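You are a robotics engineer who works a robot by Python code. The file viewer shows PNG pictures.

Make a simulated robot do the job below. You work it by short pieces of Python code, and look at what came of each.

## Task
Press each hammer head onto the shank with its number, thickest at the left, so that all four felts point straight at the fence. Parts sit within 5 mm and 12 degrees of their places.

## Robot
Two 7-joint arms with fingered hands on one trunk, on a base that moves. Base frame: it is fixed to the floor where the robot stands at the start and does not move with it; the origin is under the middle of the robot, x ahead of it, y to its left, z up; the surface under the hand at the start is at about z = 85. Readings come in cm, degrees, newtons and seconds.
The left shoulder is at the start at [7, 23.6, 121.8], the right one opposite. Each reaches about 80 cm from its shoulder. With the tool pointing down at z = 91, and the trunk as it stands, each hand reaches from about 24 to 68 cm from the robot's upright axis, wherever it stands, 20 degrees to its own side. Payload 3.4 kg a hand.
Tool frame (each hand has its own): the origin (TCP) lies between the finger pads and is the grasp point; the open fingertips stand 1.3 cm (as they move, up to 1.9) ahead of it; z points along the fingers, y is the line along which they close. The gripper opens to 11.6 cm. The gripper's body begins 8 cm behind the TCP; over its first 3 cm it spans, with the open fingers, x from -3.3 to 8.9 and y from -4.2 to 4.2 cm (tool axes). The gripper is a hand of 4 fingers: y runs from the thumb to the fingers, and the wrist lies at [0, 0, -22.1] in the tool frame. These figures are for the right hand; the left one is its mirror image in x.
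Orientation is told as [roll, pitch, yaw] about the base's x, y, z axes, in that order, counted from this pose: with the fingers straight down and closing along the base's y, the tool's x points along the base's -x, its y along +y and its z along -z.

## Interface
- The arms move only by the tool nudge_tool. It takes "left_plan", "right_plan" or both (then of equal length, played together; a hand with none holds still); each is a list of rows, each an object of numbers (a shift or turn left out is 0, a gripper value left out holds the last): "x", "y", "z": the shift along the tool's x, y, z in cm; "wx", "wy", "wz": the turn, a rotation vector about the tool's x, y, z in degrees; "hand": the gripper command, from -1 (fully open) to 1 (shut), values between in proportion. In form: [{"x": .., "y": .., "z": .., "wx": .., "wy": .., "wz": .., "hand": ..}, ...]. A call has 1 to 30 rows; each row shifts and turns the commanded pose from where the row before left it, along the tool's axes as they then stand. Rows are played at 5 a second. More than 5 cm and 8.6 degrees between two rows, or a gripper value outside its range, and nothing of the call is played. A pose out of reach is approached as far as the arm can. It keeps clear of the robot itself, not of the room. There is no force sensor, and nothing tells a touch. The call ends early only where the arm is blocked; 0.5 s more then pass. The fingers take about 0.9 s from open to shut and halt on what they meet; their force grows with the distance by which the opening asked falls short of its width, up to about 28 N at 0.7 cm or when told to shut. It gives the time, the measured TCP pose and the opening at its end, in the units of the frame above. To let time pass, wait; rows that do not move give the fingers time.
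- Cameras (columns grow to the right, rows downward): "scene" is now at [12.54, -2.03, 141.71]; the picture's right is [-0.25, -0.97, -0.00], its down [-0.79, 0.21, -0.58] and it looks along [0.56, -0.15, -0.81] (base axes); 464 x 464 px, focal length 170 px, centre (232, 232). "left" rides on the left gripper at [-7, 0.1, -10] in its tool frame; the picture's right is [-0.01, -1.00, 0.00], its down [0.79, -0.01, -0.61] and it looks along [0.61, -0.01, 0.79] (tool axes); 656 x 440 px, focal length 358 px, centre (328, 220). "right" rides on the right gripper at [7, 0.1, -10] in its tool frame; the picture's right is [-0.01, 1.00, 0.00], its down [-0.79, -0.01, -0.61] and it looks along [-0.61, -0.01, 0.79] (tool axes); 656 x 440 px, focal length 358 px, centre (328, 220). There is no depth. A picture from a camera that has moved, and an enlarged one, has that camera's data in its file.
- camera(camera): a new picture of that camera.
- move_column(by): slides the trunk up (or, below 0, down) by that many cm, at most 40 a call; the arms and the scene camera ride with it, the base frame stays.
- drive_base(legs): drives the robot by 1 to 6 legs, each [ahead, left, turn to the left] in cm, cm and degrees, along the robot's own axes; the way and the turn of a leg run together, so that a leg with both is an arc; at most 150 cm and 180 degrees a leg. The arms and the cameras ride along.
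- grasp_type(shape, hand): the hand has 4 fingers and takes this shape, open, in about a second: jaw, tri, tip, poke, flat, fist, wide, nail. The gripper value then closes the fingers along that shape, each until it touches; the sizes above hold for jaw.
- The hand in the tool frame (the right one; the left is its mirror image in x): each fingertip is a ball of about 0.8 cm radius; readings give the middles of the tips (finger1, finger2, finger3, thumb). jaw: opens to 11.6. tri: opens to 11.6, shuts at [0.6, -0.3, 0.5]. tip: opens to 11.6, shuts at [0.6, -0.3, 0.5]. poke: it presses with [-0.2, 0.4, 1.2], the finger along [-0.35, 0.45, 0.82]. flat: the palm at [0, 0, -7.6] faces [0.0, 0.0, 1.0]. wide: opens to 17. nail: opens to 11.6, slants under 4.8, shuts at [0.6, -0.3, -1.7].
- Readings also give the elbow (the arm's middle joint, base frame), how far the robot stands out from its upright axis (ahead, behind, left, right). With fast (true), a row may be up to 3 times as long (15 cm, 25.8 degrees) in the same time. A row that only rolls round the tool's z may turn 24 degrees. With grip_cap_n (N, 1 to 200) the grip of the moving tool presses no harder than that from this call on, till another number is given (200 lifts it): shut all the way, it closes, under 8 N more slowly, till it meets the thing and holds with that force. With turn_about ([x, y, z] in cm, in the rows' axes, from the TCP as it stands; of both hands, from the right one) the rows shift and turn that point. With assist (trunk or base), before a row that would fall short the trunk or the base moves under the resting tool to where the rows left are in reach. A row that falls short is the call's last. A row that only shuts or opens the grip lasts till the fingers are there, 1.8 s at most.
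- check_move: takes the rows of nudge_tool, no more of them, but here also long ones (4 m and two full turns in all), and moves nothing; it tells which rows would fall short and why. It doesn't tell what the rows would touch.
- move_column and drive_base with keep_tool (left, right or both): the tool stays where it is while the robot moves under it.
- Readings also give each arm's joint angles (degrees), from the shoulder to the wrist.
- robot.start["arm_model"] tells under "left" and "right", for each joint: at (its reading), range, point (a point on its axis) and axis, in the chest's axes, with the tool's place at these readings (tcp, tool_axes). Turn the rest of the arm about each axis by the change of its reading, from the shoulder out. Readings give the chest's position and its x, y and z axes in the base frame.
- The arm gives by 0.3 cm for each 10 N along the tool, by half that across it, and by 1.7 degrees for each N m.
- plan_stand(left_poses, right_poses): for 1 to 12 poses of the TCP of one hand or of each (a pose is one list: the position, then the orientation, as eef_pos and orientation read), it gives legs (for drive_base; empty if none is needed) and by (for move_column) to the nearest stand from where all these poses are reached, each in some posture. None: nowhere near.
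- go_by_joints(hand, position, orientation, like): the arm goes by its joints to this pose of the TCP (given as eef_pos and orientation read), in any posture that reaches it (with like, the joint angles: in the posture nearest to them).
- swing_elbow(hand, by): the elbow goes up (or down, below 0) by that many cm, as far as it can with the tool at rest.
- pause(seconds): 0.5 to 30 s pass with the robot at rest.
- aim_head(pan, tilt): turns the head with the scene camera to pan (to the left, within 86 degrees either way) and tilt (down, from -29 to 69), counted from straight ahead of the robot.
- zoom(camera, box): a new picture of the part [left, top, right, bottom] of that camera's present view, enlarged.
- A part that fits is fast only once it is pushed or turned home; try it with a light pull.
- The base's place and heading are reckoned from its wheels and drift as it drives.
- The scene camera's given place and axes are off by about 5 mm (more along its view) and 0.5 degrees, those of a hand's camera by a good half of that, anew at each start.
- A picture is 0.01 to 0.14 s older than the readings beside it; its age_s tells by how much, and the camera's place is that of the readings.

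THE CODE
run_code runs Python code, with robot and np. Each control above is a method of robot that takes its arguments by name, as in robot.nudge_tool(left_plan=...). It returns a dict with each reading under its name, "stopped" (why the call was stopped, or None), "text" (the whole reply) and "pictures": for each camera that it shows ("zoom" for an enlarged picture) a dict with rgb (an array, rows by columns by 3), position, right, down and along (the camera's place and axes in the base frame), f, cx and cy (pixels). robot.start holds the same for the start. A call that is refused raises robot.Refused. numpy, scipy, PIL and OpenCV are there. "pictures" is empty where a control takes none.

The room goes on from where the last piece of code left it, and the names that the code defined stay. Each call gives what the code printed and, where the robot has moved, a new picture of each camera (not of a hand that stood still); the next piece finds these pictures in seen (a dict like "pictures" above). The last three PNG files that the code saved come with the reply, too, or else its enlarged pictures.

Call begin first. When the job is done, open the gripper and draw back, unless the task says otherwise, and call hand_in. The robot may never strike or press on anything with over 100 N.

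Request:
begin()

```text
The code runs in /workdir/runs/start0.
clock: 0.0
left_eef_pos: [44.68, -0.74, 115.99]
left_orientation: [0.1, 0.0, 0.0]
left_width: 11.61
left_shape: jaw
left_fingertips: [[-1.83, 6.53, 0.46], [1.9, 6.55, 0.5], [1.85, -6.58, 0.5], [-1.88, -6.62, 0.53]]
left_joint angles: [101.7, 10.9, -75.0, 81.4, -80.8, 108.4, -16.5]
left_elbow: [33.68, 26.34, 128.17]
right_eef_pos: [31.21, -26.85, 124.71]
right_orientation: [0.1, 0.1, 0.0]
right_width: 11.6
right_shape: jaw
right_fingertips: [[1.87, 6.68, 0.53], [-1.83, 6.66, 0.46], [-1.92, -6.62, 0.53], [1.86, -6.62, 0.53]]
right_joint angles: [15.4, 140.1, 16.9, 117.9, -31.1, 92.1, 119.8]
right_elbow: [3.58, -40.65, 143.34]
trunk travel left (down, up): [-72.5, 21.5]
robot x, y, heading: [0.11, -0.06, 0.1]
stands out: [54.3, 26.3, 32.7, 48.2]
chest position: [0.34, -0.08, 121.78]
chest axes: [[1.0, 0.0, -0.0021], [0.0, 1.0, 0.001], [0.0021, -0.001, 1.0]]
head pan, tilt: [-14.7, 54.4]
at 0 s; pictures: scene, right, left
```

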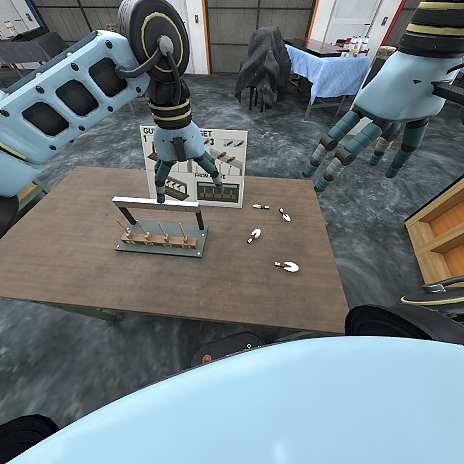

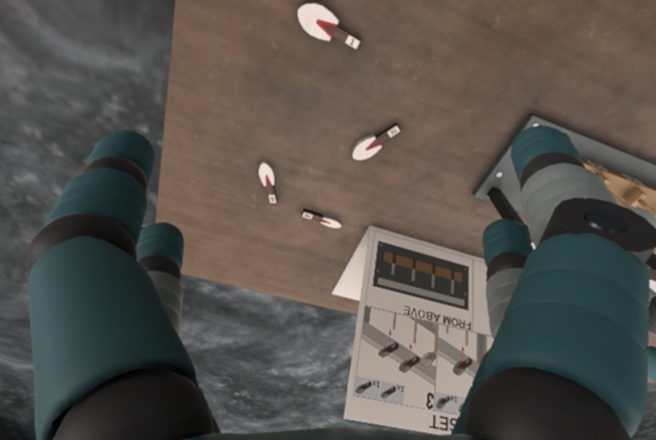

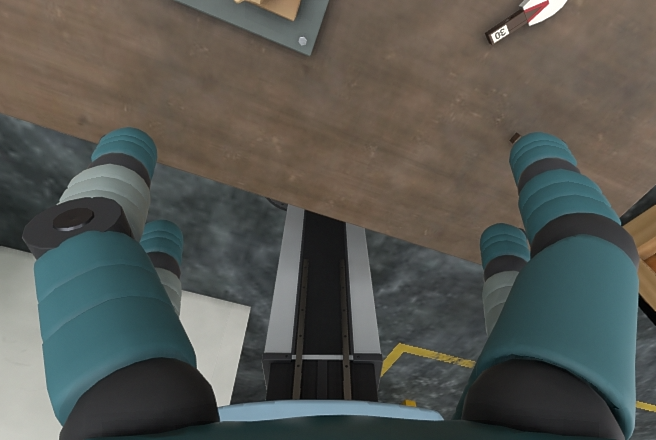

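```python
print(robot.start.keys())
for k,v in robot.start['pictures'].items():
    print(k,{a:b for a,b in v.items() if a!='rgb'})
from PIL import Image
def sv(p,name): Image.fromarray(np.asarray(p['rgb']).astype(np.uint8)).save(name)
r=robot.zoom(camera='scene',box=[130,115,260,215]); sv(r['pictures']['zoom'],'a.png')
r=robot.zoom(camera='scene',box=[105,185,215,270]); sv(r['pictures']['zoom'],'b.png')
r=robot.zoom(camera='right',box=[330,215,530,440]); sv(r['pictures']['zoom'],'c.png')
print(r['text'])
```

```text
dict_keys(['stopped', 'text', 'clock', 'left_eef_pos', 'left_orientation', 'left_width', 'left_shape', 'left_fingertips', 'left_joint angles', 'left_elbow', 'right_eef_pos', 'right_orientation', 'right_width', 'right_shape', 'right_fingertips', 'right_joint angles', 'right_elbow', 'trunk travel left (down, up)', 'robot x, y, heading', 'stands out', 'chest position', 'chest axes', 'head pan, tilt', 'pictures', 'arm_model'])
scene {'position': array([ 12.54,  -2.03, 141.71]), 'right': array([-2.533e-01, -9.674e-01, -4.000e-04]), 'down': array([-0.7875,  0.2064, -0.5808]), 'along': array([ 0.5619, -0.1468, -0.8141]), 'f': 170.1, 'cx': 232.0, 'cy': 232.0, 'age_s': 0.041}
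right {'position': array([ 24.25, -26.87, 134.68]), 'right': array([9.e-03, 1.e+00, 3.e-04]), 'down': array([ 0.7955, -0.0074,  0.606 ]), 'along': array([ 0.6059, -0.0052, -0.7955]), 'f': 358.3, 'cx': 328.0, 'cy': 220.0, 'age_s': 0.052}
left {'position': array([ 51.83,  -0.72, 125.96]), 'right': array([ 8.3e-03, -1.0e+00,  4.0e-04]), 'down': array([-0.7941, -0.0064,  0.6078]), 'along': array([-0.6077, -0.0054, -0.7942]), 'f': 358.3, 'cx': 328.0, 'cy': 220.0, 'age_s': 0.043}
1.96 times; it has an f, cx and cy of its own
at 0 s; pictures: a.png, b.png, c.png
```

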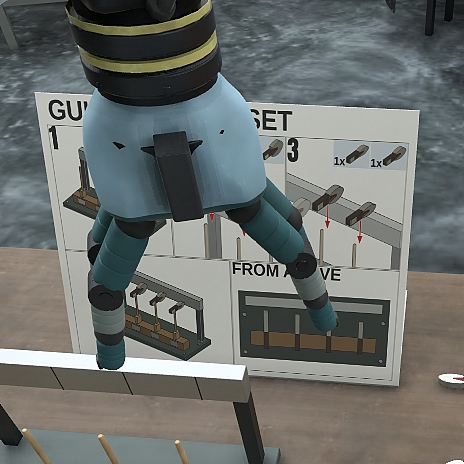

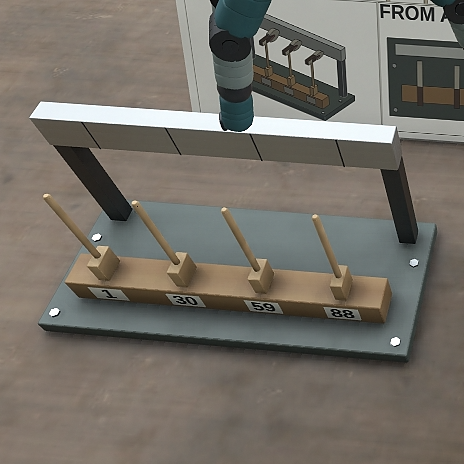

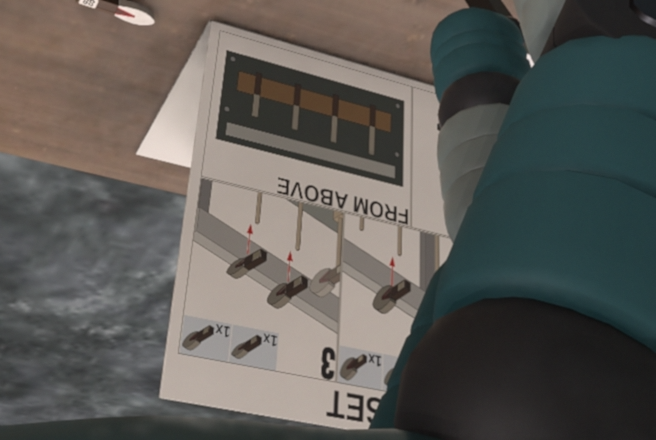

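```python
r=robot.zoom(camera='scene',box=[235,195,315,280]); sv(r['pictures']['zoom'],'a.png')
r=robot.zoom(camera='right',box=[240,115,410,235]); sv(r['pictures']['zoom'],'b.png')
r=robot.zoom(camera='left',box=[470,0,580,73]); sv(r['pictures']['zoom'],'c.png')
print(r['text']); print(robot.start['arm_model'])
```

```text
5.96 times; it has an f, cx and cy of its own
{'left': {'at': [101.73, 10.94, -75.03, 81.38, -80.76, 108.45, -16.54], 'range': [[-66.0, 170.0], [-23.0, 147.0], [-147.0, 147.0], [2.0, 144.0], [-164.0, 164.0], [-115.0, 115.0], [-172.0, 172.0]], 'point': [[6.74, 17.04, 0.01], [6.74, 23.73, 0.0], [14.62, 25.29, 1.65], [33.38, 26.2, 6.35], [38.66, 18.32, 9.88], [44.21, -0.44, 16.45], [44.23, -0.45, 10.95]], 'axis': [[0.0, -1.0, 0.001], [-0.2054, 0.001, 0.9787], [-0.9609, -0.1899, -0.2015], [0.2464, -0.2545, -0.9352], [-0.2688, 0.9091, -0.3183], [0.9586, 0.2847, 0.0033], [-0.0037, 0.0009, 1.0]], 'slides': [False, False, False, False, False, False, False], 'tcp': [44.29, -0.46, -5.69], 'tool_axes': [[-1.0, 0.0, -0.0037], [0.0, 1.0, -0.0009], [0.0037, -0.0009, -1.0]]}, 'right': {'at': [15.42, 140.05, 16.86, 117.85, -31.05, 92.13, 119.79], 'range': [[-66.0, 170.0], [-23.0, 147.0], [-147.0, 147.0], [2.0, 144.0], [-164.0, 164.0], [-115.0, 115.0], [-172.0, 172.0]], 'point': [[6.74, -16.8, 0.04], [6.74, -23.49, 0.05], [5.05, -28.75, 6.11], [3.62, -40.39, 21.51], [12.69, -36.9, 24.36], [30.58, -26.65, 25.18], [30.6, -26.65, 19.68]], 'axis': [[0.0, -1.0, 0.001], [-0.9634, -0.0003, -0.268], [-0.2055, -0.6413, 0.7392], [-0.4441, 0.7342, 0.5135], [0.867, 0.4966, 0.0398], [-0.497, 0.8678, -0.0023], [0.0034, -0.0006, -1.0]], 'slides': [False, False, False, False, False, False, False], 'tcp': [30.66, -26.66, 3.04], 'tool_axes': [[-1.0, -0.0001, -0.0034], [-0.0001, 1.0, -0.0006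], [0.0034, -0.0006, -1.0]]}}
at 0 s; pictures: a.png, b.png, c.png
```

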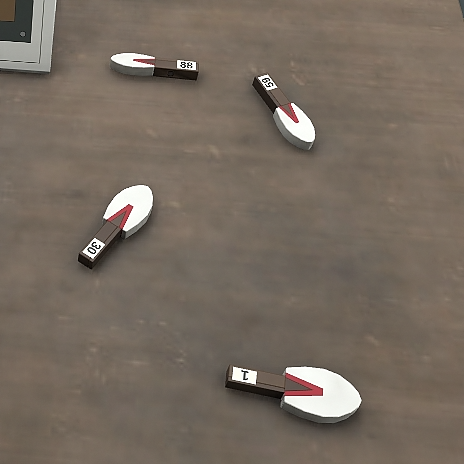

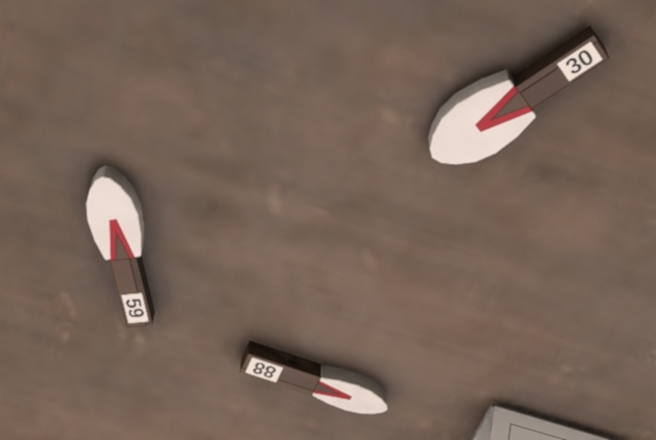

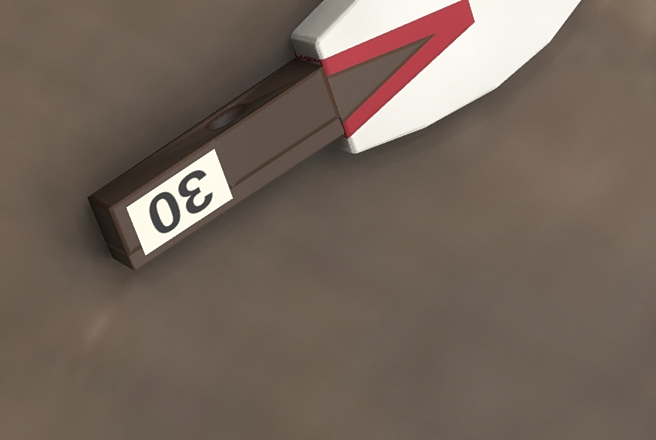

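```python
from scipy.spatial.transform import Rotation as Rot
import cv2, time
np.set_printoptions(precision=2,suppress=True,linewidth=150)
R0=np.diag([-1.,1,-1])
def o2R(o): return Rot.from_euler('xyz',o,degrees=True).as_matrix()@R0
def R2o(R): return Rot.from_matrix(R@R0.T).as_euler('xyz',degrees=True)
def ray(p,u,v):
    d=np.array(p['along'])+np.array(p['right'])*(u-p['cx'])/p['f']+np.array(p['down'])*(v-p['cy'])/p['f']
    return np.array(p['position'],float),d/np.linalg.norm(d)
def onz(p,u,v,z):
    o,d=ray(p,u,v); return o+d*(z-o[2])/d[2]
def proj(p,X):
    X=np.asarray(X,float)-np.array(p['position'])
    w=X@np.array(p['along'])
    return np.stack([p['cx']+p['f']*(X@np.array(p['right']))/w,p['cy']+p['f']*(X@np.array(p['down']))/w],-1)
def tri(obs):
    A=np.zeros((3,3));b=np.zeros(3);rs=[ray(*o) for o in obs]
    for o,d in rs:
        M=np.eye(3)-np.outer(d,d);A+=M;b+=M@o
    X=np.linalg.solve(A,b)
    return X,[round(float(np.linalg.norm(np.cross(X-o,d))),3) for o,d in rs]
S=dict(robot.start)
P0=robot.start['pictures']
zs=robot.zoom(camera='scene',box=[235,195,315,280])['pictures']['zoom']
zr=robot.zoom(camera='right',box=[240,115,410,235])['pictures']['zoom']
zl=robot.zoom(camera='left',box=[470,0,580,73])['pictures']['zoom']
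zj=robot.zoom(camera='scene',box=[105,185,215,270])['pictures']['zoom']
print('30 label',tri([(zs,95,247),(zr,580,62),(zl,180,202)]))
print('30 label',tri([(zr,580,62),(zl,180,202)]))
print('59 label',tri([(zs,267,82),(zr,135,308)]))
print('88 label',tri([(zs,187,65),(zr,264,370)]))
for n,a,b in [('1',(228,373),(361,400)),('30',(85,260),(150,188)),('59',(259,76),(311,142)),('88',(198,66),(111,59))]:
    print(n,onz(zs,*a,86),onz(zs,*b,86))
for u,v in [(38,325),(408,357),(437,226),(54,312),(395,342),(414,262),(97,237)]:
    print(onz(zj,u,v,86))
for u,v in [(0,297),(345,335),(313,180),(76,167)]:
    print('table',onz(P0['scene'],u,v,85))
for u,v in [(243,208),(149,200)]:
    print('card',onz(P0['scene'],u,v,85))
```

```text
30 label (array([ 45.09, -17.71,  86.72]), [0.118, 0.082, 0.072])
30 label (array([ 45.1 , -17.74,  86.85]), [0.017, 0.017])
59 label (array([ 56.9 , -36.22,  86.09]), [0.031, 0.031])
88 label (array([ 60.33, -30.63,  86.13]), [0.001, 0.001])
1 [ 33.95 -23.14  86.  ] [ 30.05 -30.64  86.  ]
30 [ 44.56 -16.79  86.  ] [ 49.35 -23.4   86.  ]
59 [ 57.79 -35.93  86.  ] [ 50.35 -36.96  86.  ]
88 [ 60.1  -31.53  86.  ] [ 62.67 -24.86  86.  ]
[54.39 32.75 86.  ]
[42.92  1.43 86.  ]
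[56.35 -3.5  86.  ]
[55.46 31.54 86.  ]
[44.65  2.31 86.  ]
[52.67 -0.65 86.  ]
[63.36 28.56 86.  ]
table [45.75 66.51 85.  ]
table [  8.49 -34.35  85.  ]
table [ 73.28 -61.75  85.  ]
table [117.48  61.36  85.  ]
card [ 63.4 -20.5  85. ]
card [79.63 21.02 85.  ]
at 0 s; pictures: 009_zoom.png, 010_zoom.png, 011_zoom.png
```

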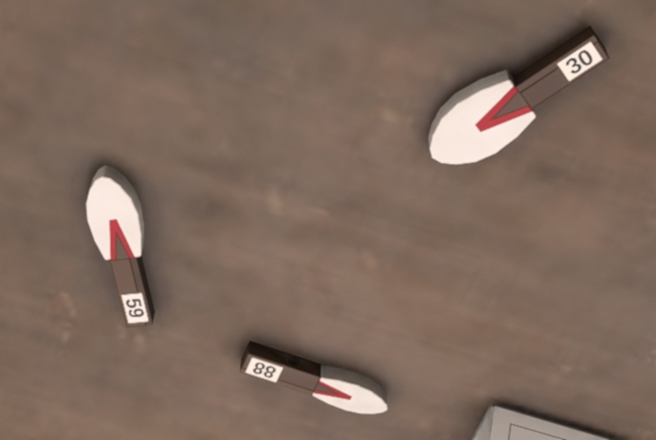

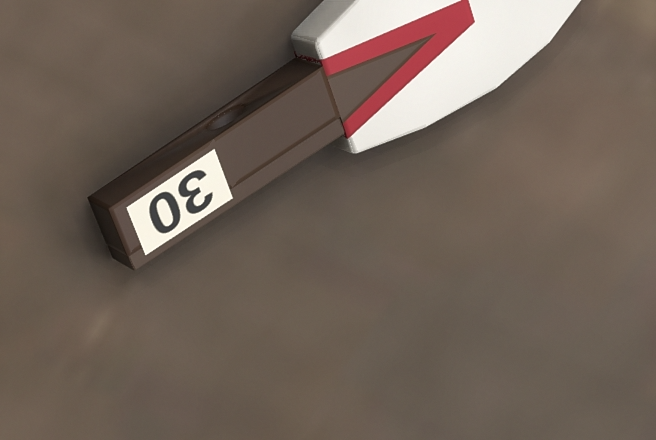

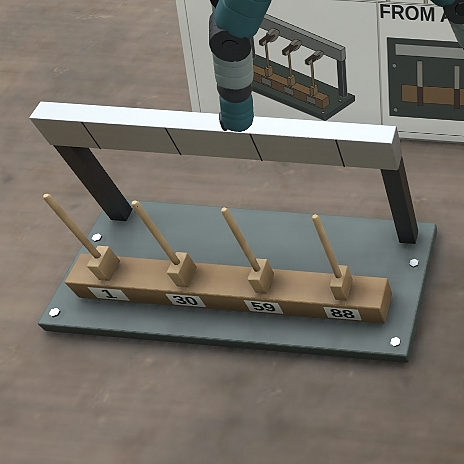

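```python
def upd(r):
    for k,v in r.items():
        if k not in('pictures',): S[k]=v
    if r.get('stopped'): print('STOPPED',r['stopped'])
    return r
def pose(h): return np.array(S[h+'_eef_pos'],float),o2R(S[h+'_orientation'])
def rows_to(p0,R0_,p1,R1,step=4.0,ang=7.5,n=None,hand=None):
    rv=Rot.from_matrix(R0_.T@R1).as_rotvec()
    if n is None: n=max(1,int(np.ceil(max(np.linalg.norm(p1-p0)/step,np.degrees(np.linalg.norm(rv))/ang))))
    rows=[];R=R0_.copy();dR=Rot.from_rotvec(rv/n).as_matrix()
    for i in range(n):
        d=R.T@(p1-p0)/n; w=np.degrees(rv/n)
        row=dict(x=float(d[0]),y=float(d[1]),z=float(d[2]),wx=float(w[0]),wy=float(w[1]),wz=float(w[2]))
        if hand is not None: row['hand']=hand
        rows.append(row);R=R@dR
    return rows
def play(h,rows,**kw):
    for i in range(0,len(rows),30):
        r=upd(robot.nudge_tool(**{h+'_plan':rows[i:i+30]},**kw))
        if r.get('stopped'): break
    return r
def st(h): print(h,S[h+'_eef_pos'],S[h+'_orientation'],'w',S[h+'_width'],'j',S[h+'_joint angles'],'t',S['clock'])
def go(h,p,R=None,step=4.0,ang=7.5,hand=None,**kw):
    p0,Rc=pose(h)
    if R is None:R=Rc
    R=np.asarray(R,float)
    if R.shape==(3,):R=o2R(R)
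    r=play(h,rows_to(p0,Rc,np.array(p,float),R,step,ang,hand=hand),**kw); st(h); return r
def chk(h,p,R):
    p0,Rc=pose(h);R=np.asarray(R,float)
    if R.shape==(3,):R=o2R(R)
    print(robot.check_move(**{h+'_plan':rows_to(p0,Rc,np.array(p,float),R)[:30]})['text'])
chk('left',[54,18,120],[0,0,-20])
r=go('left',[54,18,120],[0,0,-20])
print(r['text'])
```

```text
every row is in reach
left fingertips at the last pose, as now bent (base frame): [[58.0, 23.7, 119.5], [54.4, 25.0, 119.5], [49.9, 12.6, 119.5], [53.5, 11.3, 119.5]]
left [54.09, 18.29, 119.95] [-0.1, -0.1, -20.0] w 11.61 j [114.0, 29.8, -90.9, 67.7, -74.4, 107.6, -69.7] t 1.9
clock: 1.9
left_eef_pos: [54.09, 18.29, 119.95]
left_orientation: [-0.1, -0.1, -20.0]
left_width: 11.61
left_shape: jaw
left_fingertips: [[-1.83, 6.53, 0.46], [1.9, 6.55, 0.5], [1.85, -6.58, 0.5], [-1.88, -6.62, 0.53]]
left_joint angles: [114.0, 29.8, -90.9, 67.7, -74.4, 107.6, -69.7]
left_elbow: [30.24, 34.78, 132.29]
right_eef_pos: [31.12, -26.66, 124.7]
right_orientation: [0.1, 0.1, 0.0]
right_width: 11.6
right_shape: jaw
right_fingertips: [[1.87, 6.68, 0.53], [-1.83, 6.66, 0.46], [-1.92, -6.62, 0.53], [1.86, -6.62, 0.53]]
right_joint angles: [15.4, 140.0, 16.8, 118.0, -31.0, 92.0, 119.8]
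right_elbow: [3.65, -40.65, 143.38]
left joints allow a turn about the tool's z of: [100.0, -260.0]
trunk travel left (down, up): [-72.5, 21.5]
robot x, y, heading: [0.11, -0.06, 0.1]
stands out: [63.4, 26.3, 41.2, 48.1]
chest position: [0.41, 0.09, 121.87]
chest axes: [[1.0, 0.0, -0.0023], [0.0, 1.0, 0.0003], [0.0023, -0.0003, 1.0]]
head pan, tilt: [-14.7, 54.4]
at 2 s; pictures: scene, left
```

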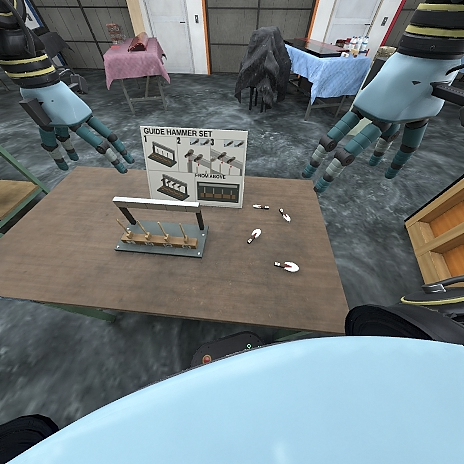

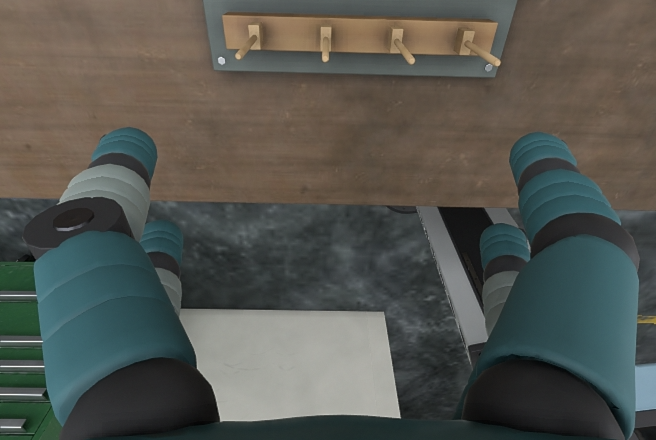

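```python
def Z(cam,box,name=None):
    p=robot.zoom(camera=cam,box=[float(b) for b in box])['pictures']['zoom']
    if name: sv(p,name)
    return p
zc=Z('scene',[135,110,255,215],'a.png')
zl1=Z('left',[200,0,370,114],'b.png')
zl2=Z('left',[360,0,530,114],'c.png')
```

```text
at 2 s; pictures: a.png, b.png, c.png
```

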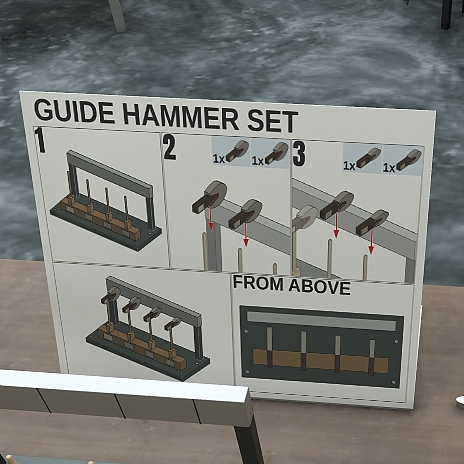

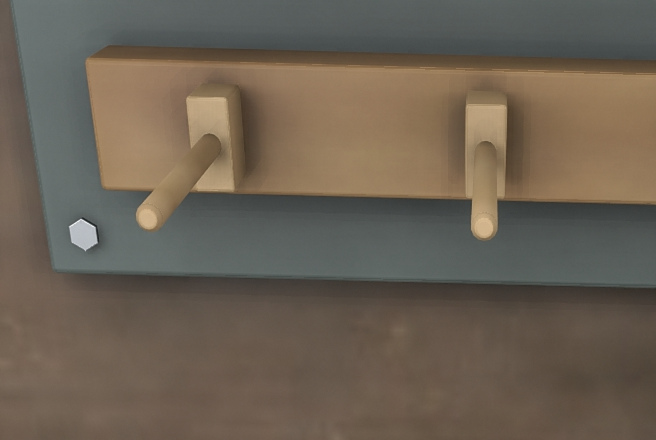

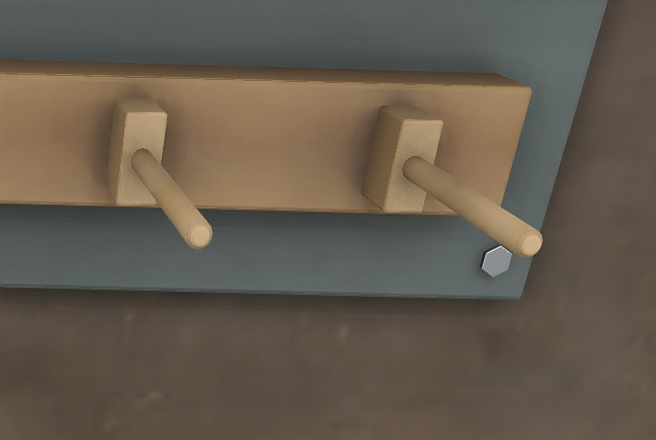

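```python
Z('scene',[170,130,250,210],'a.png')
Z('scene',[140,135,215,210],'b.png')
zj2=Z('scene',[108,185,213,270],'c.png')
for a,b in [((46,197),(zl1,147,218)),((134,204),(zl1,484,227)),((224,210),(zl2,199,236)),((315,217),(zl2,530,244))]:
    print(tri([(zj,*a),b]))
for a,b in [((54,312),(zl1,83,234)),((395,342),(zl2,496,261))]:
    print(tri([(zj,*a),b]))
```

```text
(array([56.42, 25.25, 99.14]), [0.215, 0.215])
(array([53.94, 18.66, 99.22]), [0.188, 0.188])
(array([51.52, 12.1 , 99.3 ]), [0.095, 0.095])
(array([49.08,  5.54, 99.29]), [0.034, 0.034])
(array([54.98, 30.93, 86.62]), [0.218, 0.218])
(array([44.23,  2.24, 86.75]), [0.013, 0.013])
at 2 s; pictures: a.png, b.png, c.png
```

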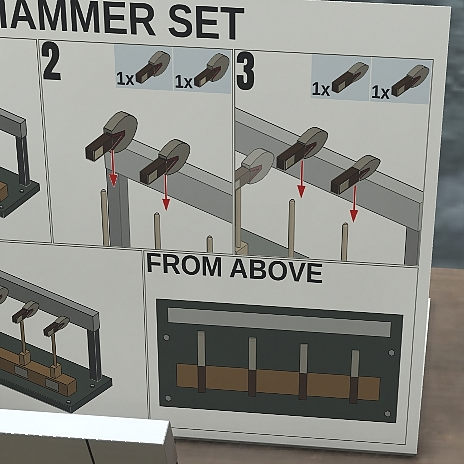

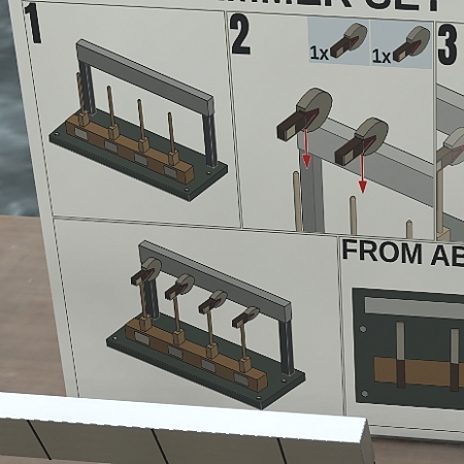

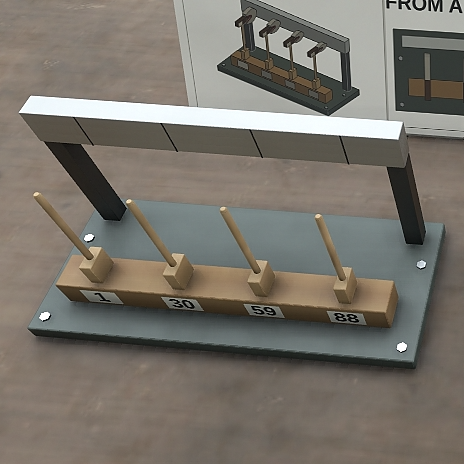

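```python
r=upd(robot.grasp_type(shape='tip',hand='right')); print(S['right_fingertips'],S['right_width'])
sv(robot.camera(camera='right')['pictures']['right'],'a.png')
for hv in (0,0.5,0.8):
    r=play('right',[dict(hand=hv)]); print(hv,S['right_fingertips'],S['right_width'])
Z('scene',[290,60,464,234],'b.png')
```

```text
[[1.87, 6.68, 0.53], [-1.83, 6.66, 0.46], [-1.92, -6.62, 0.53], [1.86, -6.62, 0.53]] 11.6
0 [[1.82, 3.65, 0.51], [-1.98, 3.65, 0.46], [-1.86, -3.68, 0.48], [1.9, -3.72, 0.36]] 5.76
0.5 [[1.92, 2.09, 0.44], [-1.86, 2.07, 0.41], [-1.9, -2.14, 0.33], [1.88, -2.21, 0.35]] 2.98
0.8 [[1.93, 1.13, 0.44], [-1.9, 1.16, 0.44], [-1.88, -1.2, 0.43], [1.97, -1.34, 0.51]] 1.04
at 8 s; pictures: scene, right, a.png, b.png
```

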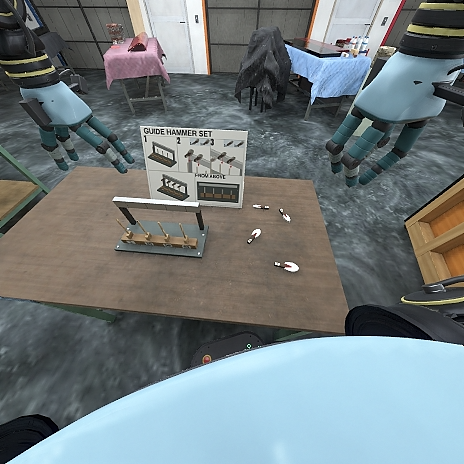

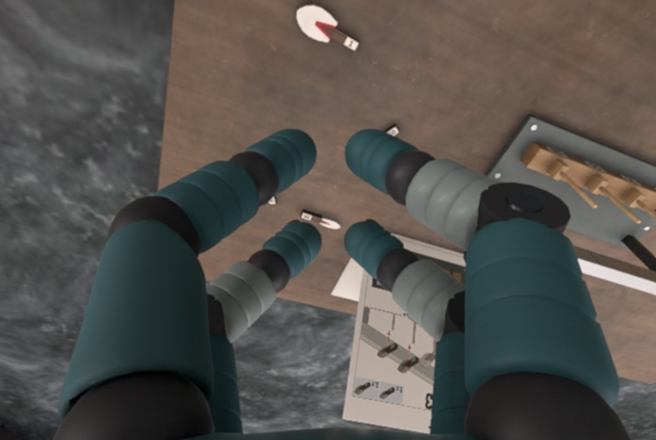

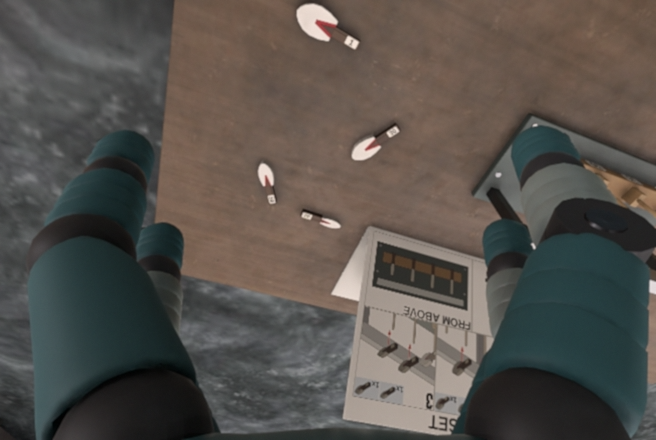

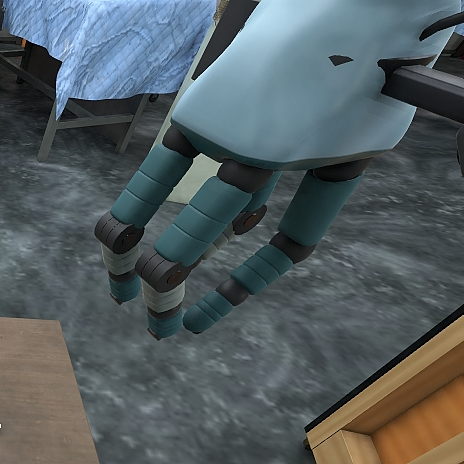

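```python
print(S['right_shape'])
for hv in (0.9,1.0):
    r=play('right',[dict(hand=hv)]); print(hv,S['right_fingertips'],S['right_width'])
sv(robot.camera(camera='right')['pictures']['right'],'a.png')
r=upd(robot.grasp_type(shape='nail',hand='right')); print(r['text'])
for hv in (0.3,0.5,0.7,0.8):
    r=play('right',[dict(hand=hv)]); print(hv,S['right_fingertips'],S['right_width'])
Z('scene',[290,60,464,234],'b.png')
```

```text
tip
0.9 [[1.89, 0.99, 0.51], [-1.88, 0.94, 0.42], [-1.86, -1.01, 0.52], [1.81, -1.12, 0.44]] 0.58
1.0 [[1.94, 0.5, 0.43], [-1.95, 0.46, 0.4], [-1.88, -0.42, 0.5], [1.86, -0.45, 0.32]] 0.0
clock: 10.8
left_eef_pos: [54.08, 18.27, 119.94]
left_orientation: [-0.2, 0.0, -20.0]
left_width: 11.61
left_shape: jaw
left_fingertips: [[-1.83, 6.53, 0.46], [1.9, 6.55, 0.5], [1.85, -6.58, 0.5], [-1.88, -6.62, 0.53]]
left_joint angles: [114.0, 29.7, -90.9, 67.5, -74.4, 107.7, -69.8]
left_elbow: [30.24, 34.78, 132.29]
right_eef_pos: [31.13, -26.72, 124.75]
right_orientation: [0.1, 0.1, 0.0]
right_width: 11.48
right_shape: nail
right_fingertips: [[1.93, 6.15, 0.51], [-1.88, 6.2, 0.54], [-1.9, -6.24, 0.58], [1.77, -6.39, 0.53]]
right_joint angles: [15.7, 140.0, 16.8, 118.2, -30.9, 92.2, 119.9]
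right_elbow: [3.48, -40.59, 143.41]
trunk travel left (down, up): [-72.5, 21.5]
robot x, y, heading: [0.11, -0.06, 0.1]
stands out: [63.4, 26.3, 41.1, 48.2]
chest position: [0.4, 0.08, 121.87]
chest axes: [[1.0, 0.0, -0.0022], [0.0, 1.0, 0.0003], [0.0022, -0.0003, 1.0]]
head pan, tilt: [-14.7, 54.4]
0.3 [[1.91, 2.64, -1.61], [-1.97, 2.62, -1.46], [-1.89, -2.58, -1.56], [1.9, -2.67, -1.63]] 4.06
0.5 [[1.91, 2.19, -1.83], [-1.97, 2.24, -1.83], [-1.88, -2.16, -1.82], [1.92, -2.24, -1.75]] 2.85
0.7 [[1.88, 1.54, -1.81], [-1.96, 1.63, -1.82], [-1.86, -1.61, -1.82], [1.96, -1.61, -1.76]] 1.73
0.8 [[1.97, 1.32, -1.77], [-1.9, 1.29, -1.81], [-1.87, -1.28, -1.82], [1.94, -1.48, -1.71]] 1.14
at 16 s; pictures: scene, a.png, b.png
```

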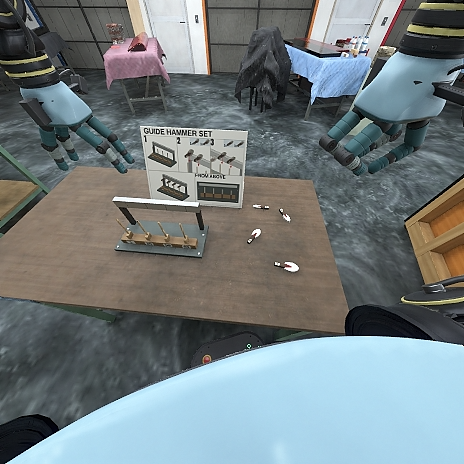

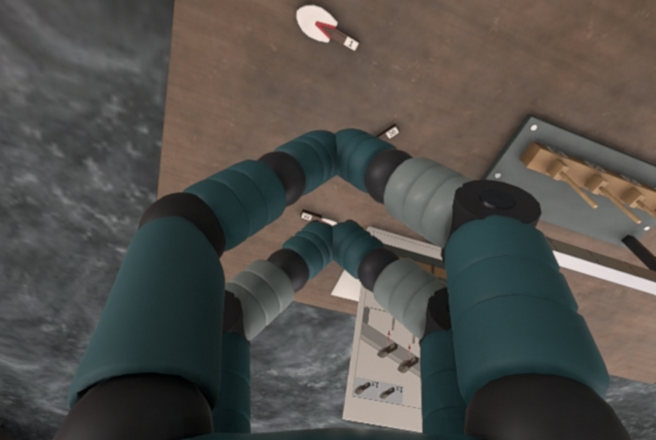

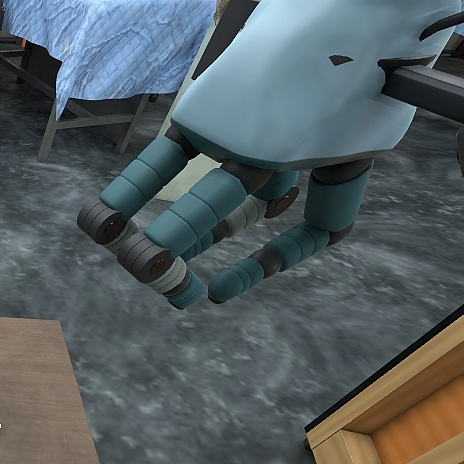

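```python
r=upd(robot.grasp_type(shape='jaw',hand='right'))
def spin(h,dyaw,step=20):
    # turn about the tool z by -dyaw (tool pointing down: yaw += dyaw)
    n=int(np.ceil(abs(dyaw)/step))
    r=play(h,[dict(wz=-dyaw/n) for i in range(n)]); st(h); return r
go('right',[36,-22,108],[0,0,0],hand=0.0)
spin('right',243)
go('right',[34.5,-22,95],[0,0,243])
```

```text
right [36.1, -22.14, 107.89] [0.1, 0.1, 0.0] w 5.74 j [-16.5, 134.8, 26.5, 129.1, -52.9, 67.1, 138.6] t 19.2
right [36.04, -22.14, 107.94] [0.2, -0.1, -117.0] w 5.76 j [-39.6, 117.9, 53.5, 129.7, -67.6, 84.2, -93.7] t 23.0
right [34.41, -22.07, 94.94] [-0.1, 0.1, -117.1] w 5.76 j [-50.3, 120.8, 37.8, 135.2, -87.7, 64.8, -86.4] t 24.3
at 24 s; pictures: scene, right
```

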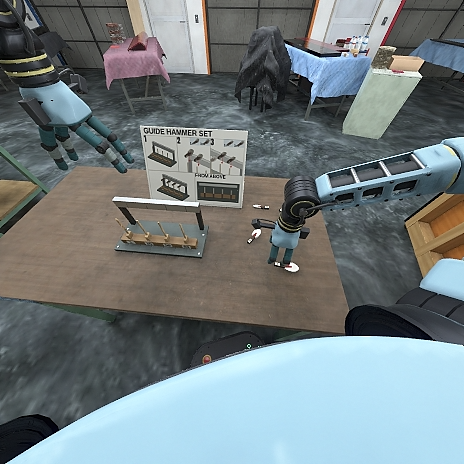

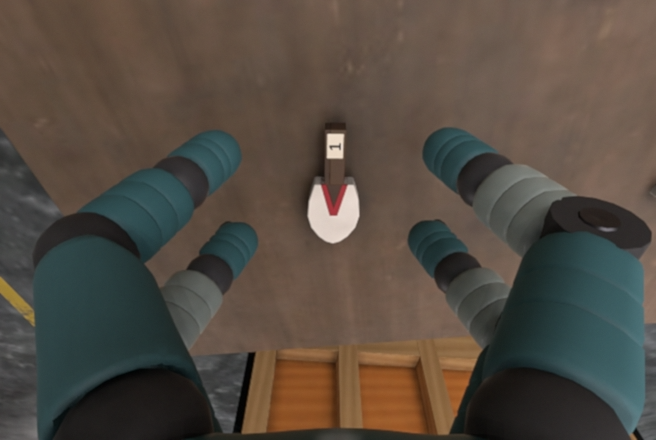

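```python
h1a=Z('right',[233,115,433,249],'a.png')
p,R=pose('right')
go('right',p+R@np.array([-3,8,1]),[0,0,243],hand=-1)
X=onz(h1a,328,220,86.2)
c=robot.camera(camera='right')['pictures']['right']
def Zat(cam,X,w,name=None):
    c=robot.camera(camera=cam)['pictures'][cam]
    H,W=c['rgb'].shape[:2]
    u,v=proj(c,X); h=w*H/W
    u=np.clip(u,w/2,W-w/2); v=np.clip(v,h/2,H-h/2)
    return Z(cam,[u-w/2,v-h/2,u+w/2,v+h/2],name)
h1b=Zat('right',X,240,'b.png')
go('right',p+R@np.array([-3,-8,1]),[0,0,243],hand=-1)
h1c=Zat('right',X,240,'c.png')
```

```text
right [40.05, -28.48, 94.27] [-0.2, 0.2, -117.1] w 11.57 j [-50.6, 116.7, 34.8, 121.0, -84.6, 65.4, -104.6] t 25.5
right [29.97, -23.17, 93.75] [-0.1, -0.4, -116.6] w 11.57 j [-47.8, 113.6, 31.3, 144.1, -96.2, 66.7, -82.6] t 26.7
at 27 s; pictures: scene, right, a.png, b.png, c.png
```

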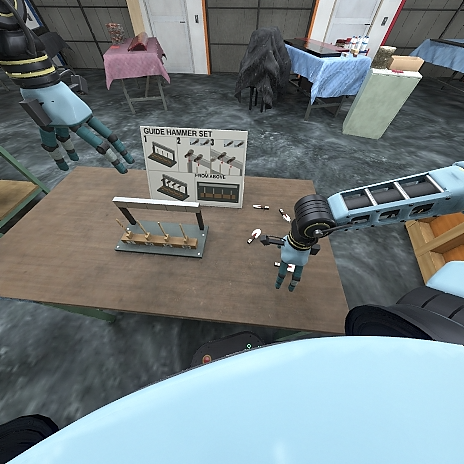

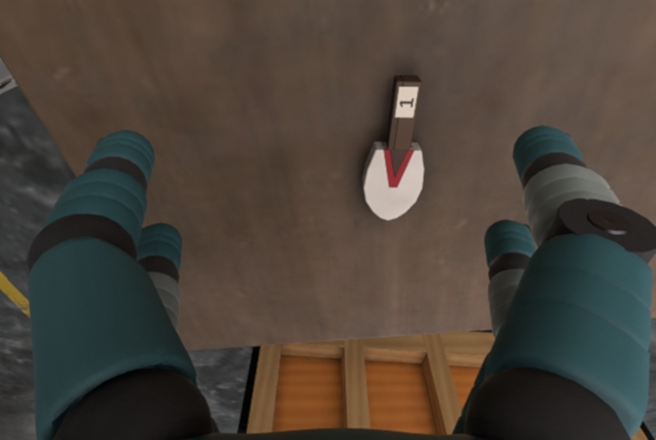

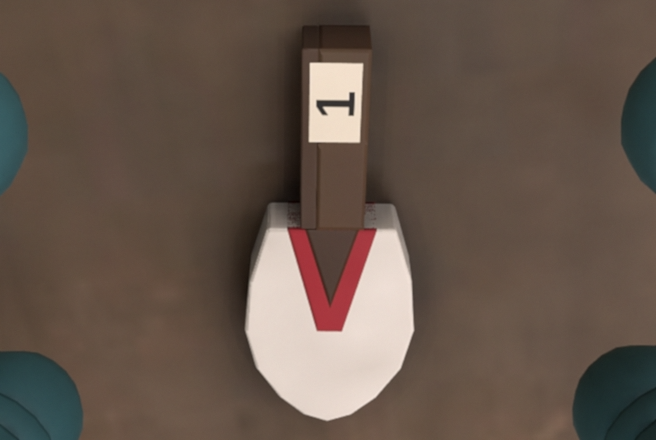

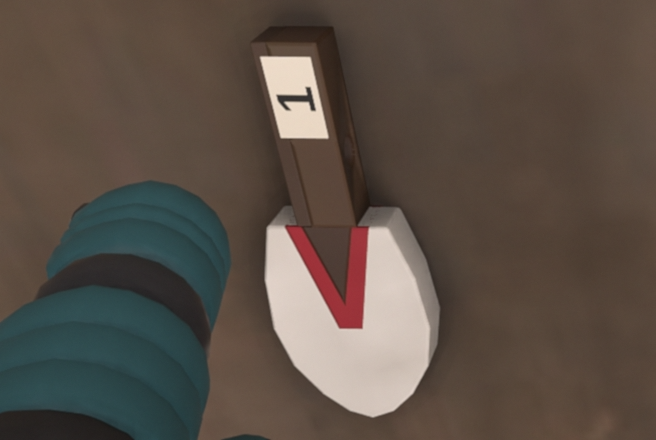

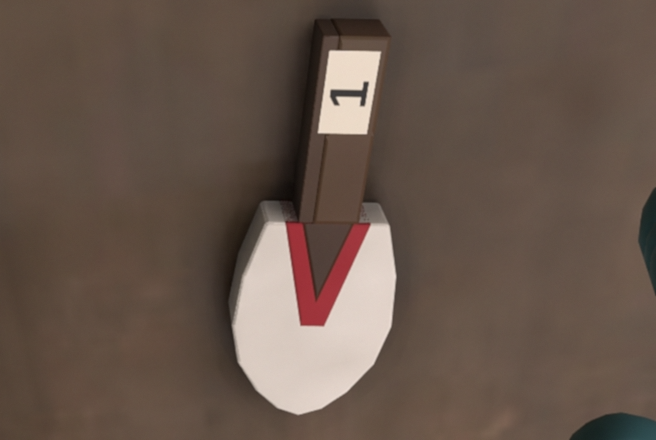

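```python
F={'lab00':[(310,62),(260,56),(329,51)],'lab01':[(363,63),(312,56),(381,51)],'lab10':[(308,142),(280,138),(318,134)],'lab11':[(360,143),(329,138),(367,135)],
'redL':[(288,228),(285,226),(286,223)],'redR':[(376,229),(368,227),(370,224)],'vtip':[(330,304),(345,302),(316,299)],'vL':[(317,330),(340,328),(302,325)],'tip':[(327,421),(373,417),(298,415)],
'tailL':[(302,48),(251,42),(322,36)],'tailR':[(372,49),(317,42),(390,37)],'tailRb':[(369,26),(333,27),(378,20)]}
T={}
for k,v in F.items():
    X,e=tri([(h1a,*v[0]),(h1b,*v[1]),(h1c,*v[2])]);T[k]=X;print(k,X,e)
o=(T['tailL']+T['tailR'])/2; f=T['tip']-o; f[2]=0; f/=np.linalg.norm(f); u=np.cross(f,[0,0,1])
print(o,np.degrees(np.arctan2(f[1],f[0])))
for k,X in T.items(): print(k,np.array([(X-o)@f,(X-o)@u,X[2]]))
oo,d=ray(h1b,349,150); 
t=((o-0.65*u-oo)@u)/(d@u); X=oo+t*d; print('hole',(X-o)@f,X[2])
print(r['text'][:300])
```

```text
lab00 [ 33.68 -23.14  86.38] [0.069, 0.012, 0.061]
lab01 [ 34.48 -23.58  86.34] [0.072, 0.008, 0.065]
lab10 [ 32.98 -24.45  86.41] [0.058, 0.01, 0.057]
lab11 [ 33.77 -24.88  86.39] [0.07, 0.01, 0.061]
redL [ 31.8  -25.87  86.36] [0.062, 0.017, 0.058]
redR [ 33.24 -26.65  86.34] [0.062, 0.017, 0.063]
vtip [ 31.7  -27.78  86.33] [0.064, 0.021, 0.069]
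vL [ 31.21 -28.21  86.37] [0.049, 0.023, 0.062]
tip [ 30.28 -30.44  86.31] [0.064, 0.017, 0.066]
tailL [ 33.66 -22.89  86.29] [0.073, 0.011, 0.067]
tailR [ 34.7  -23.44  86.3 ] [0.079, 0.012, 0.068]
tailRb [ 34.69 -23.43  85.32] [0.078, 0.01, 0.071]
[ 34.18 -23.16  86.29] -118.24051397198737
lab00 [ 0.22  0.45 86.38]
lab01 [ 0.23 -0.46 86.34]
lab10 [ 1.7   0.46 86.41]
lab11 [ 1.71 -0.45 86.39]
redL [ 3.51  0.82 86.36]
redR [ 3.52 -0.82 86.34]
vtip [ 5.24  0.   86.33]
vL [ 5.85  0.23 86.37]
tip [ 8.26  0.   86.31]
tailL [ 0.    0.59 86.29]
tailR [-0.   -0.59 86.3 ]
tailRb [-0.01 -0.57 85.32]
hole 2.0592177084237653 86.06501602465995
clock: 16.9
left_eef_pos: [54.08, 18.27, 119.94]
left_orientation: [-0.2, 0.0, -20.0]
left_width: 11.61
left_shape: jaw
left_fingertips: [[-1.83, 6.53, 0.46], [1.9, 6.55, 0.5], [1.85, -6.58, 0.5], [-1.88, -6.62, 0.53]]
left_joint angles: [114.0, 29.7, -90.9, 67.6, -74.4, 107.7, -69.8]
left_elbow: [3
at 27 s; pictures: none, as the robot has not moved
```

```python
def go(h,p,R=None,step=4.0,ang=7.5,hand=None,**kw):
    p0,Rc=pose(h)
    if R is None:R=Rc
    R=np.asarray(R,float)
    if R.shape==(3,):R=o2R(R)
    r=play(h,rows_to(p0,Rc,np.array(p,float),R,step,ang,hand=hand),**kw); st(h)
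    p1,R1=pose(h); e=np.linalg.norm(p1-np.array(p)); a=np.degrees(Rot.from_matrix(R1.T@R).magnitude())
    if e>0.5 or a>1.5: print('  !! off by',round(e,2),round(a,1), '|', r['text'].split('\n')[0], '|', r['text'].split('\n')[-1])
    return r
o1,f1=o.copy(),f.copy(); yaw1=np.degrees(np.arctan2(f[1],f[0]))
tg=o1-1.3*f1
go('right',[tg[0],tg[1],91],[0,0,yaw1],hand=0.4)
go('right',[tg[0],tg[1],87.6],[0,0,yaw1],step=1.5)
print(S['right_fingertips'])
Z('right',[233,150,433,284],'a.png')
Zat('scene',o1,78,'b.png');
```

```text
right [34.77, -21.8, 90.89] [-0.1, 0.2, -118.5] w 4.88 j [-53.4, 128.7, 31.3, 132.0, -91.6, 54.2, -81.9] t 27.9
right [34.9, -22.07, 87.71] [0.4, 0.0, -118.4] w 3.37 j [-58.9, 131.6, 29.9, 129.3, -96.9, 50.2, -78.8] t 29.1
[[1.82, 2.6, 0.47], [-1.9, 2.49, 0.5], [-1.95, -2.62, 0.54], [1.88, -2.44, 0.52]]
at 29 s; pictures: scene, right, a.png, b.png
```

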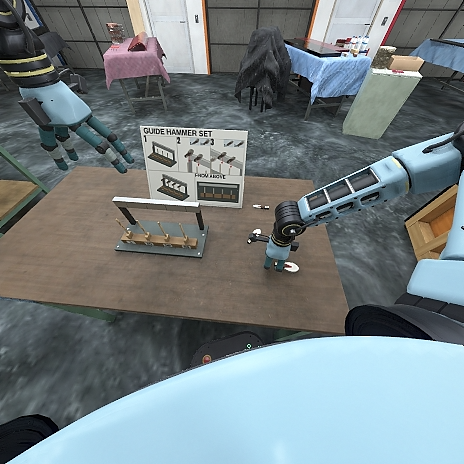

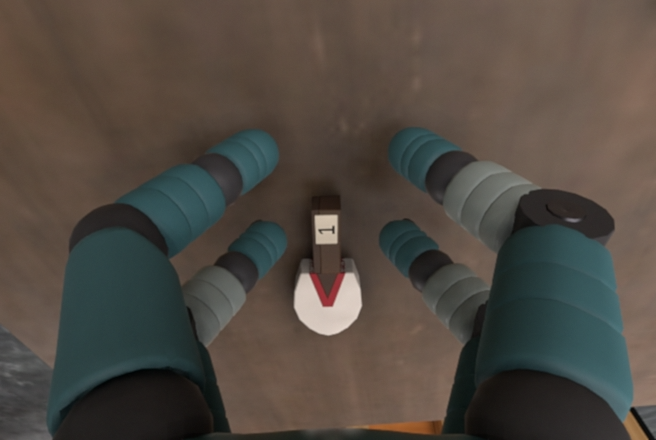

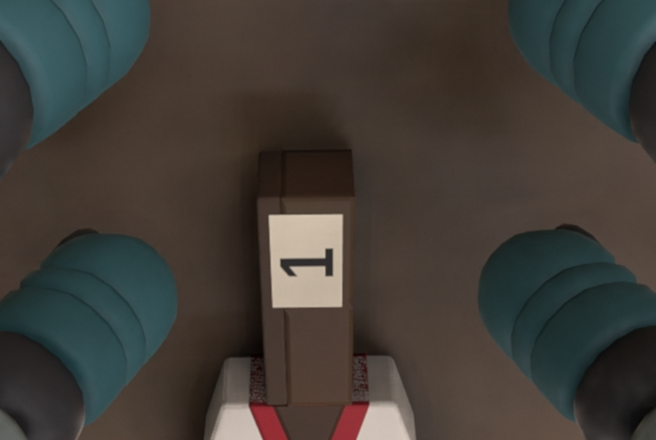

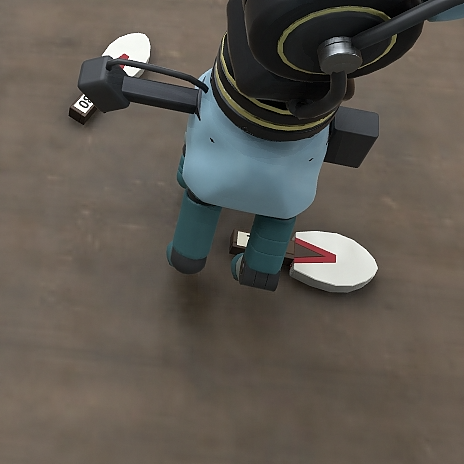

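```python
def nd(h,**k):
    kw={a:k.pop(a) for a in list(k) if a in('grip_cap_n','turn_about')}
    r=play(h,[k],**kw); print(S[h+'_eef_pos'],S[h+'_orientation'],S[h+'_width'],S[h+'_fingertips']); return r
nd('right',y=-0.22,z=0.5,hand=0.55)
for i in range(4): nd('right',z=0.2)
Z('right',[233,150,433,284],'a.png');
```

```text
[34.64, -21.95, 87.19] [0.4, -0.1, -118.4] 2.23 [[1.94, 1.55, 0.3], [-1.9, 1.47, 0.3], [-1.91, -1.44, 0.2], [1.9, -1.67, 0.35]]
[34.74, -21.96, 86.96] [0.4, -0.1, -118.4] 2.47 [[1.93, 2.12, 0.46], [-1.86, 1.96, 0.52], [-1.93, -2.17, 0.51], [1.92, -2.14, 0.53]]
[34.75, -21.93, 86.87] [0.4, -0.1, -118.4] 2.48 [[1.93, 2.12, 0.46], [-1.86, 2.12, 0.51], [-1.93, -2.17, 0.51], [1.92, -2.14, 0.53]]
[34.72, -22.03, 86.63] [0.4, -0.1, -118.4] 2.48 [[1.93, 2.12, 0.46], [-1.86, 2.12, 0.51], [-1.93, -2.17, 0.51], [1.92, -2.14, 0.53]]
[34.76, -21.87, 86.38] [0.4, -0.1, -118.4] 2.48 [[1.93, 2.12, 0.46], [-1.86, 2.12, 0.51], [-1.93, -2.17, 0.51], [1.92, -2.14, 0.53]]
at 32 s; pictures: scene, right, a.png
```

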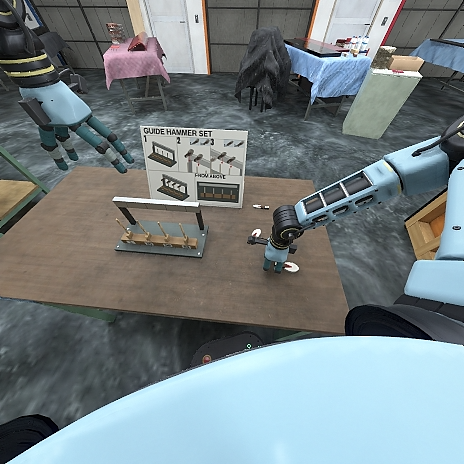

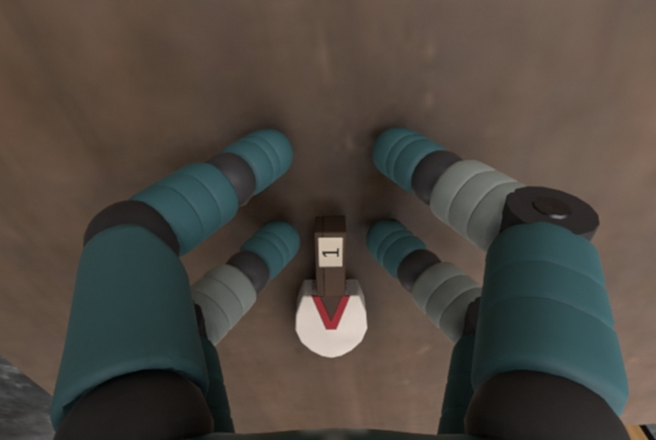

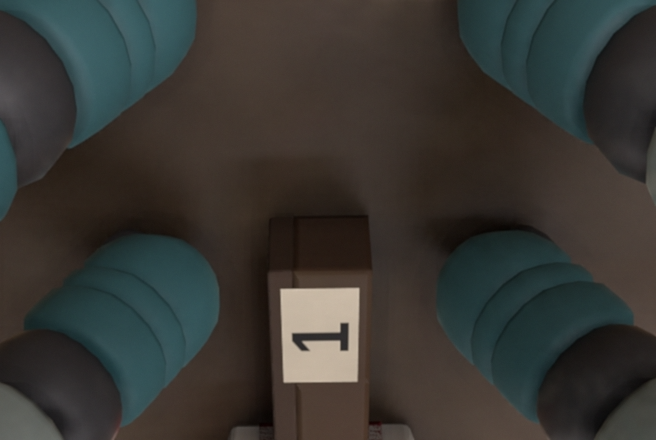

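```python
nd('right',y=-0.08,z=0.12)
nd('right',z=0.12)
nd('right',z=0.12)
Z('right',[233,150,433,284],'a.png');
```

```text
[34.72, -21.84, 86.34] [0.4, 0.0, -118.4] 2.55 [[1.93, 2.12, 0.46], [-1.86, 2.12, 0.51], [-1.98, -1.97, 0.34], [1.92, -2.02, 0.38]]
[34.79, -21.88, 86.34] [0.4, 0.0, -118.4] 2.7 [[1.93, 2.12, 0.46], [-1.9, 2.01, 0.46], [-1.98, -1.97, 0.34], [1.87, -2.11, 0.4]]
[34.78, -21.87, 86.33] [0.4, 0.0, -118.4] 2.69 [[1.93, 2.14, 0.47], [-1.85, 2.06, 0.34], [-1.98, -1.97, 0.34], [1.87, -2.11, 0.4]]
at 33 s; pictures: scene, a.png
```

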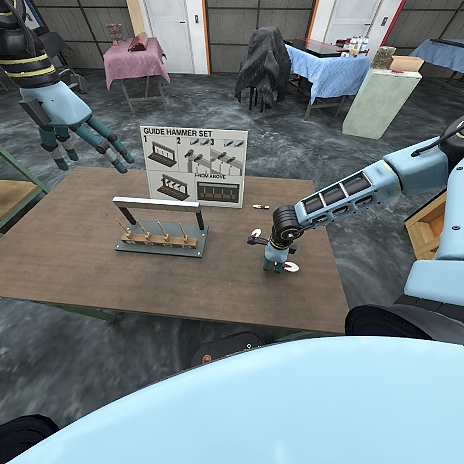

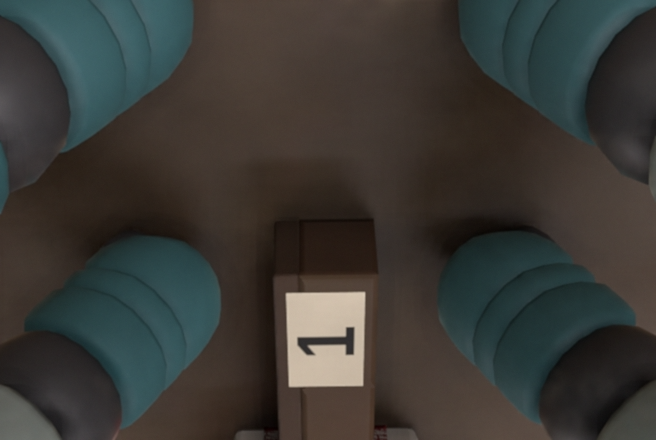

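```python
nd('right',z=-0.35)
nd('right',hand=1,grip_cap_n=6)
play('right',[{},{},{}]); print(S['right_eef_pos'],S['right_width'],S['right_fingertips'])
Z('right',[233,190,433,324],'a.png');
```

```text
[34.77, -21.84, 86.39] [0.2, 0.0, -118.3] 2.66 [[1.93, 2.14, 0.47], [-1.85, 2.06, 0.34], [-1.9, -2.09, 0.45], [1.9, -2.19, 0.51]]
[34.61, -21.91, 86.46] [0.1, 0.0, -118.3] 0.67 [[1.89, 1.34, 0.4], [-1.84, 1.35, 0.43], [-1.9, -1.28, 0.54], [1.78, -1.19, 0.58]]
[34.71, -21.93, 86.42] 0.0 [[1.91, 0.79, 0.38], [-1.77, 1.2, 0.35], [-1.87, -1.14, 0.51], [1.8, -0.33, 0.36]]
at 36 s; pictures: scene, right, a.png
```

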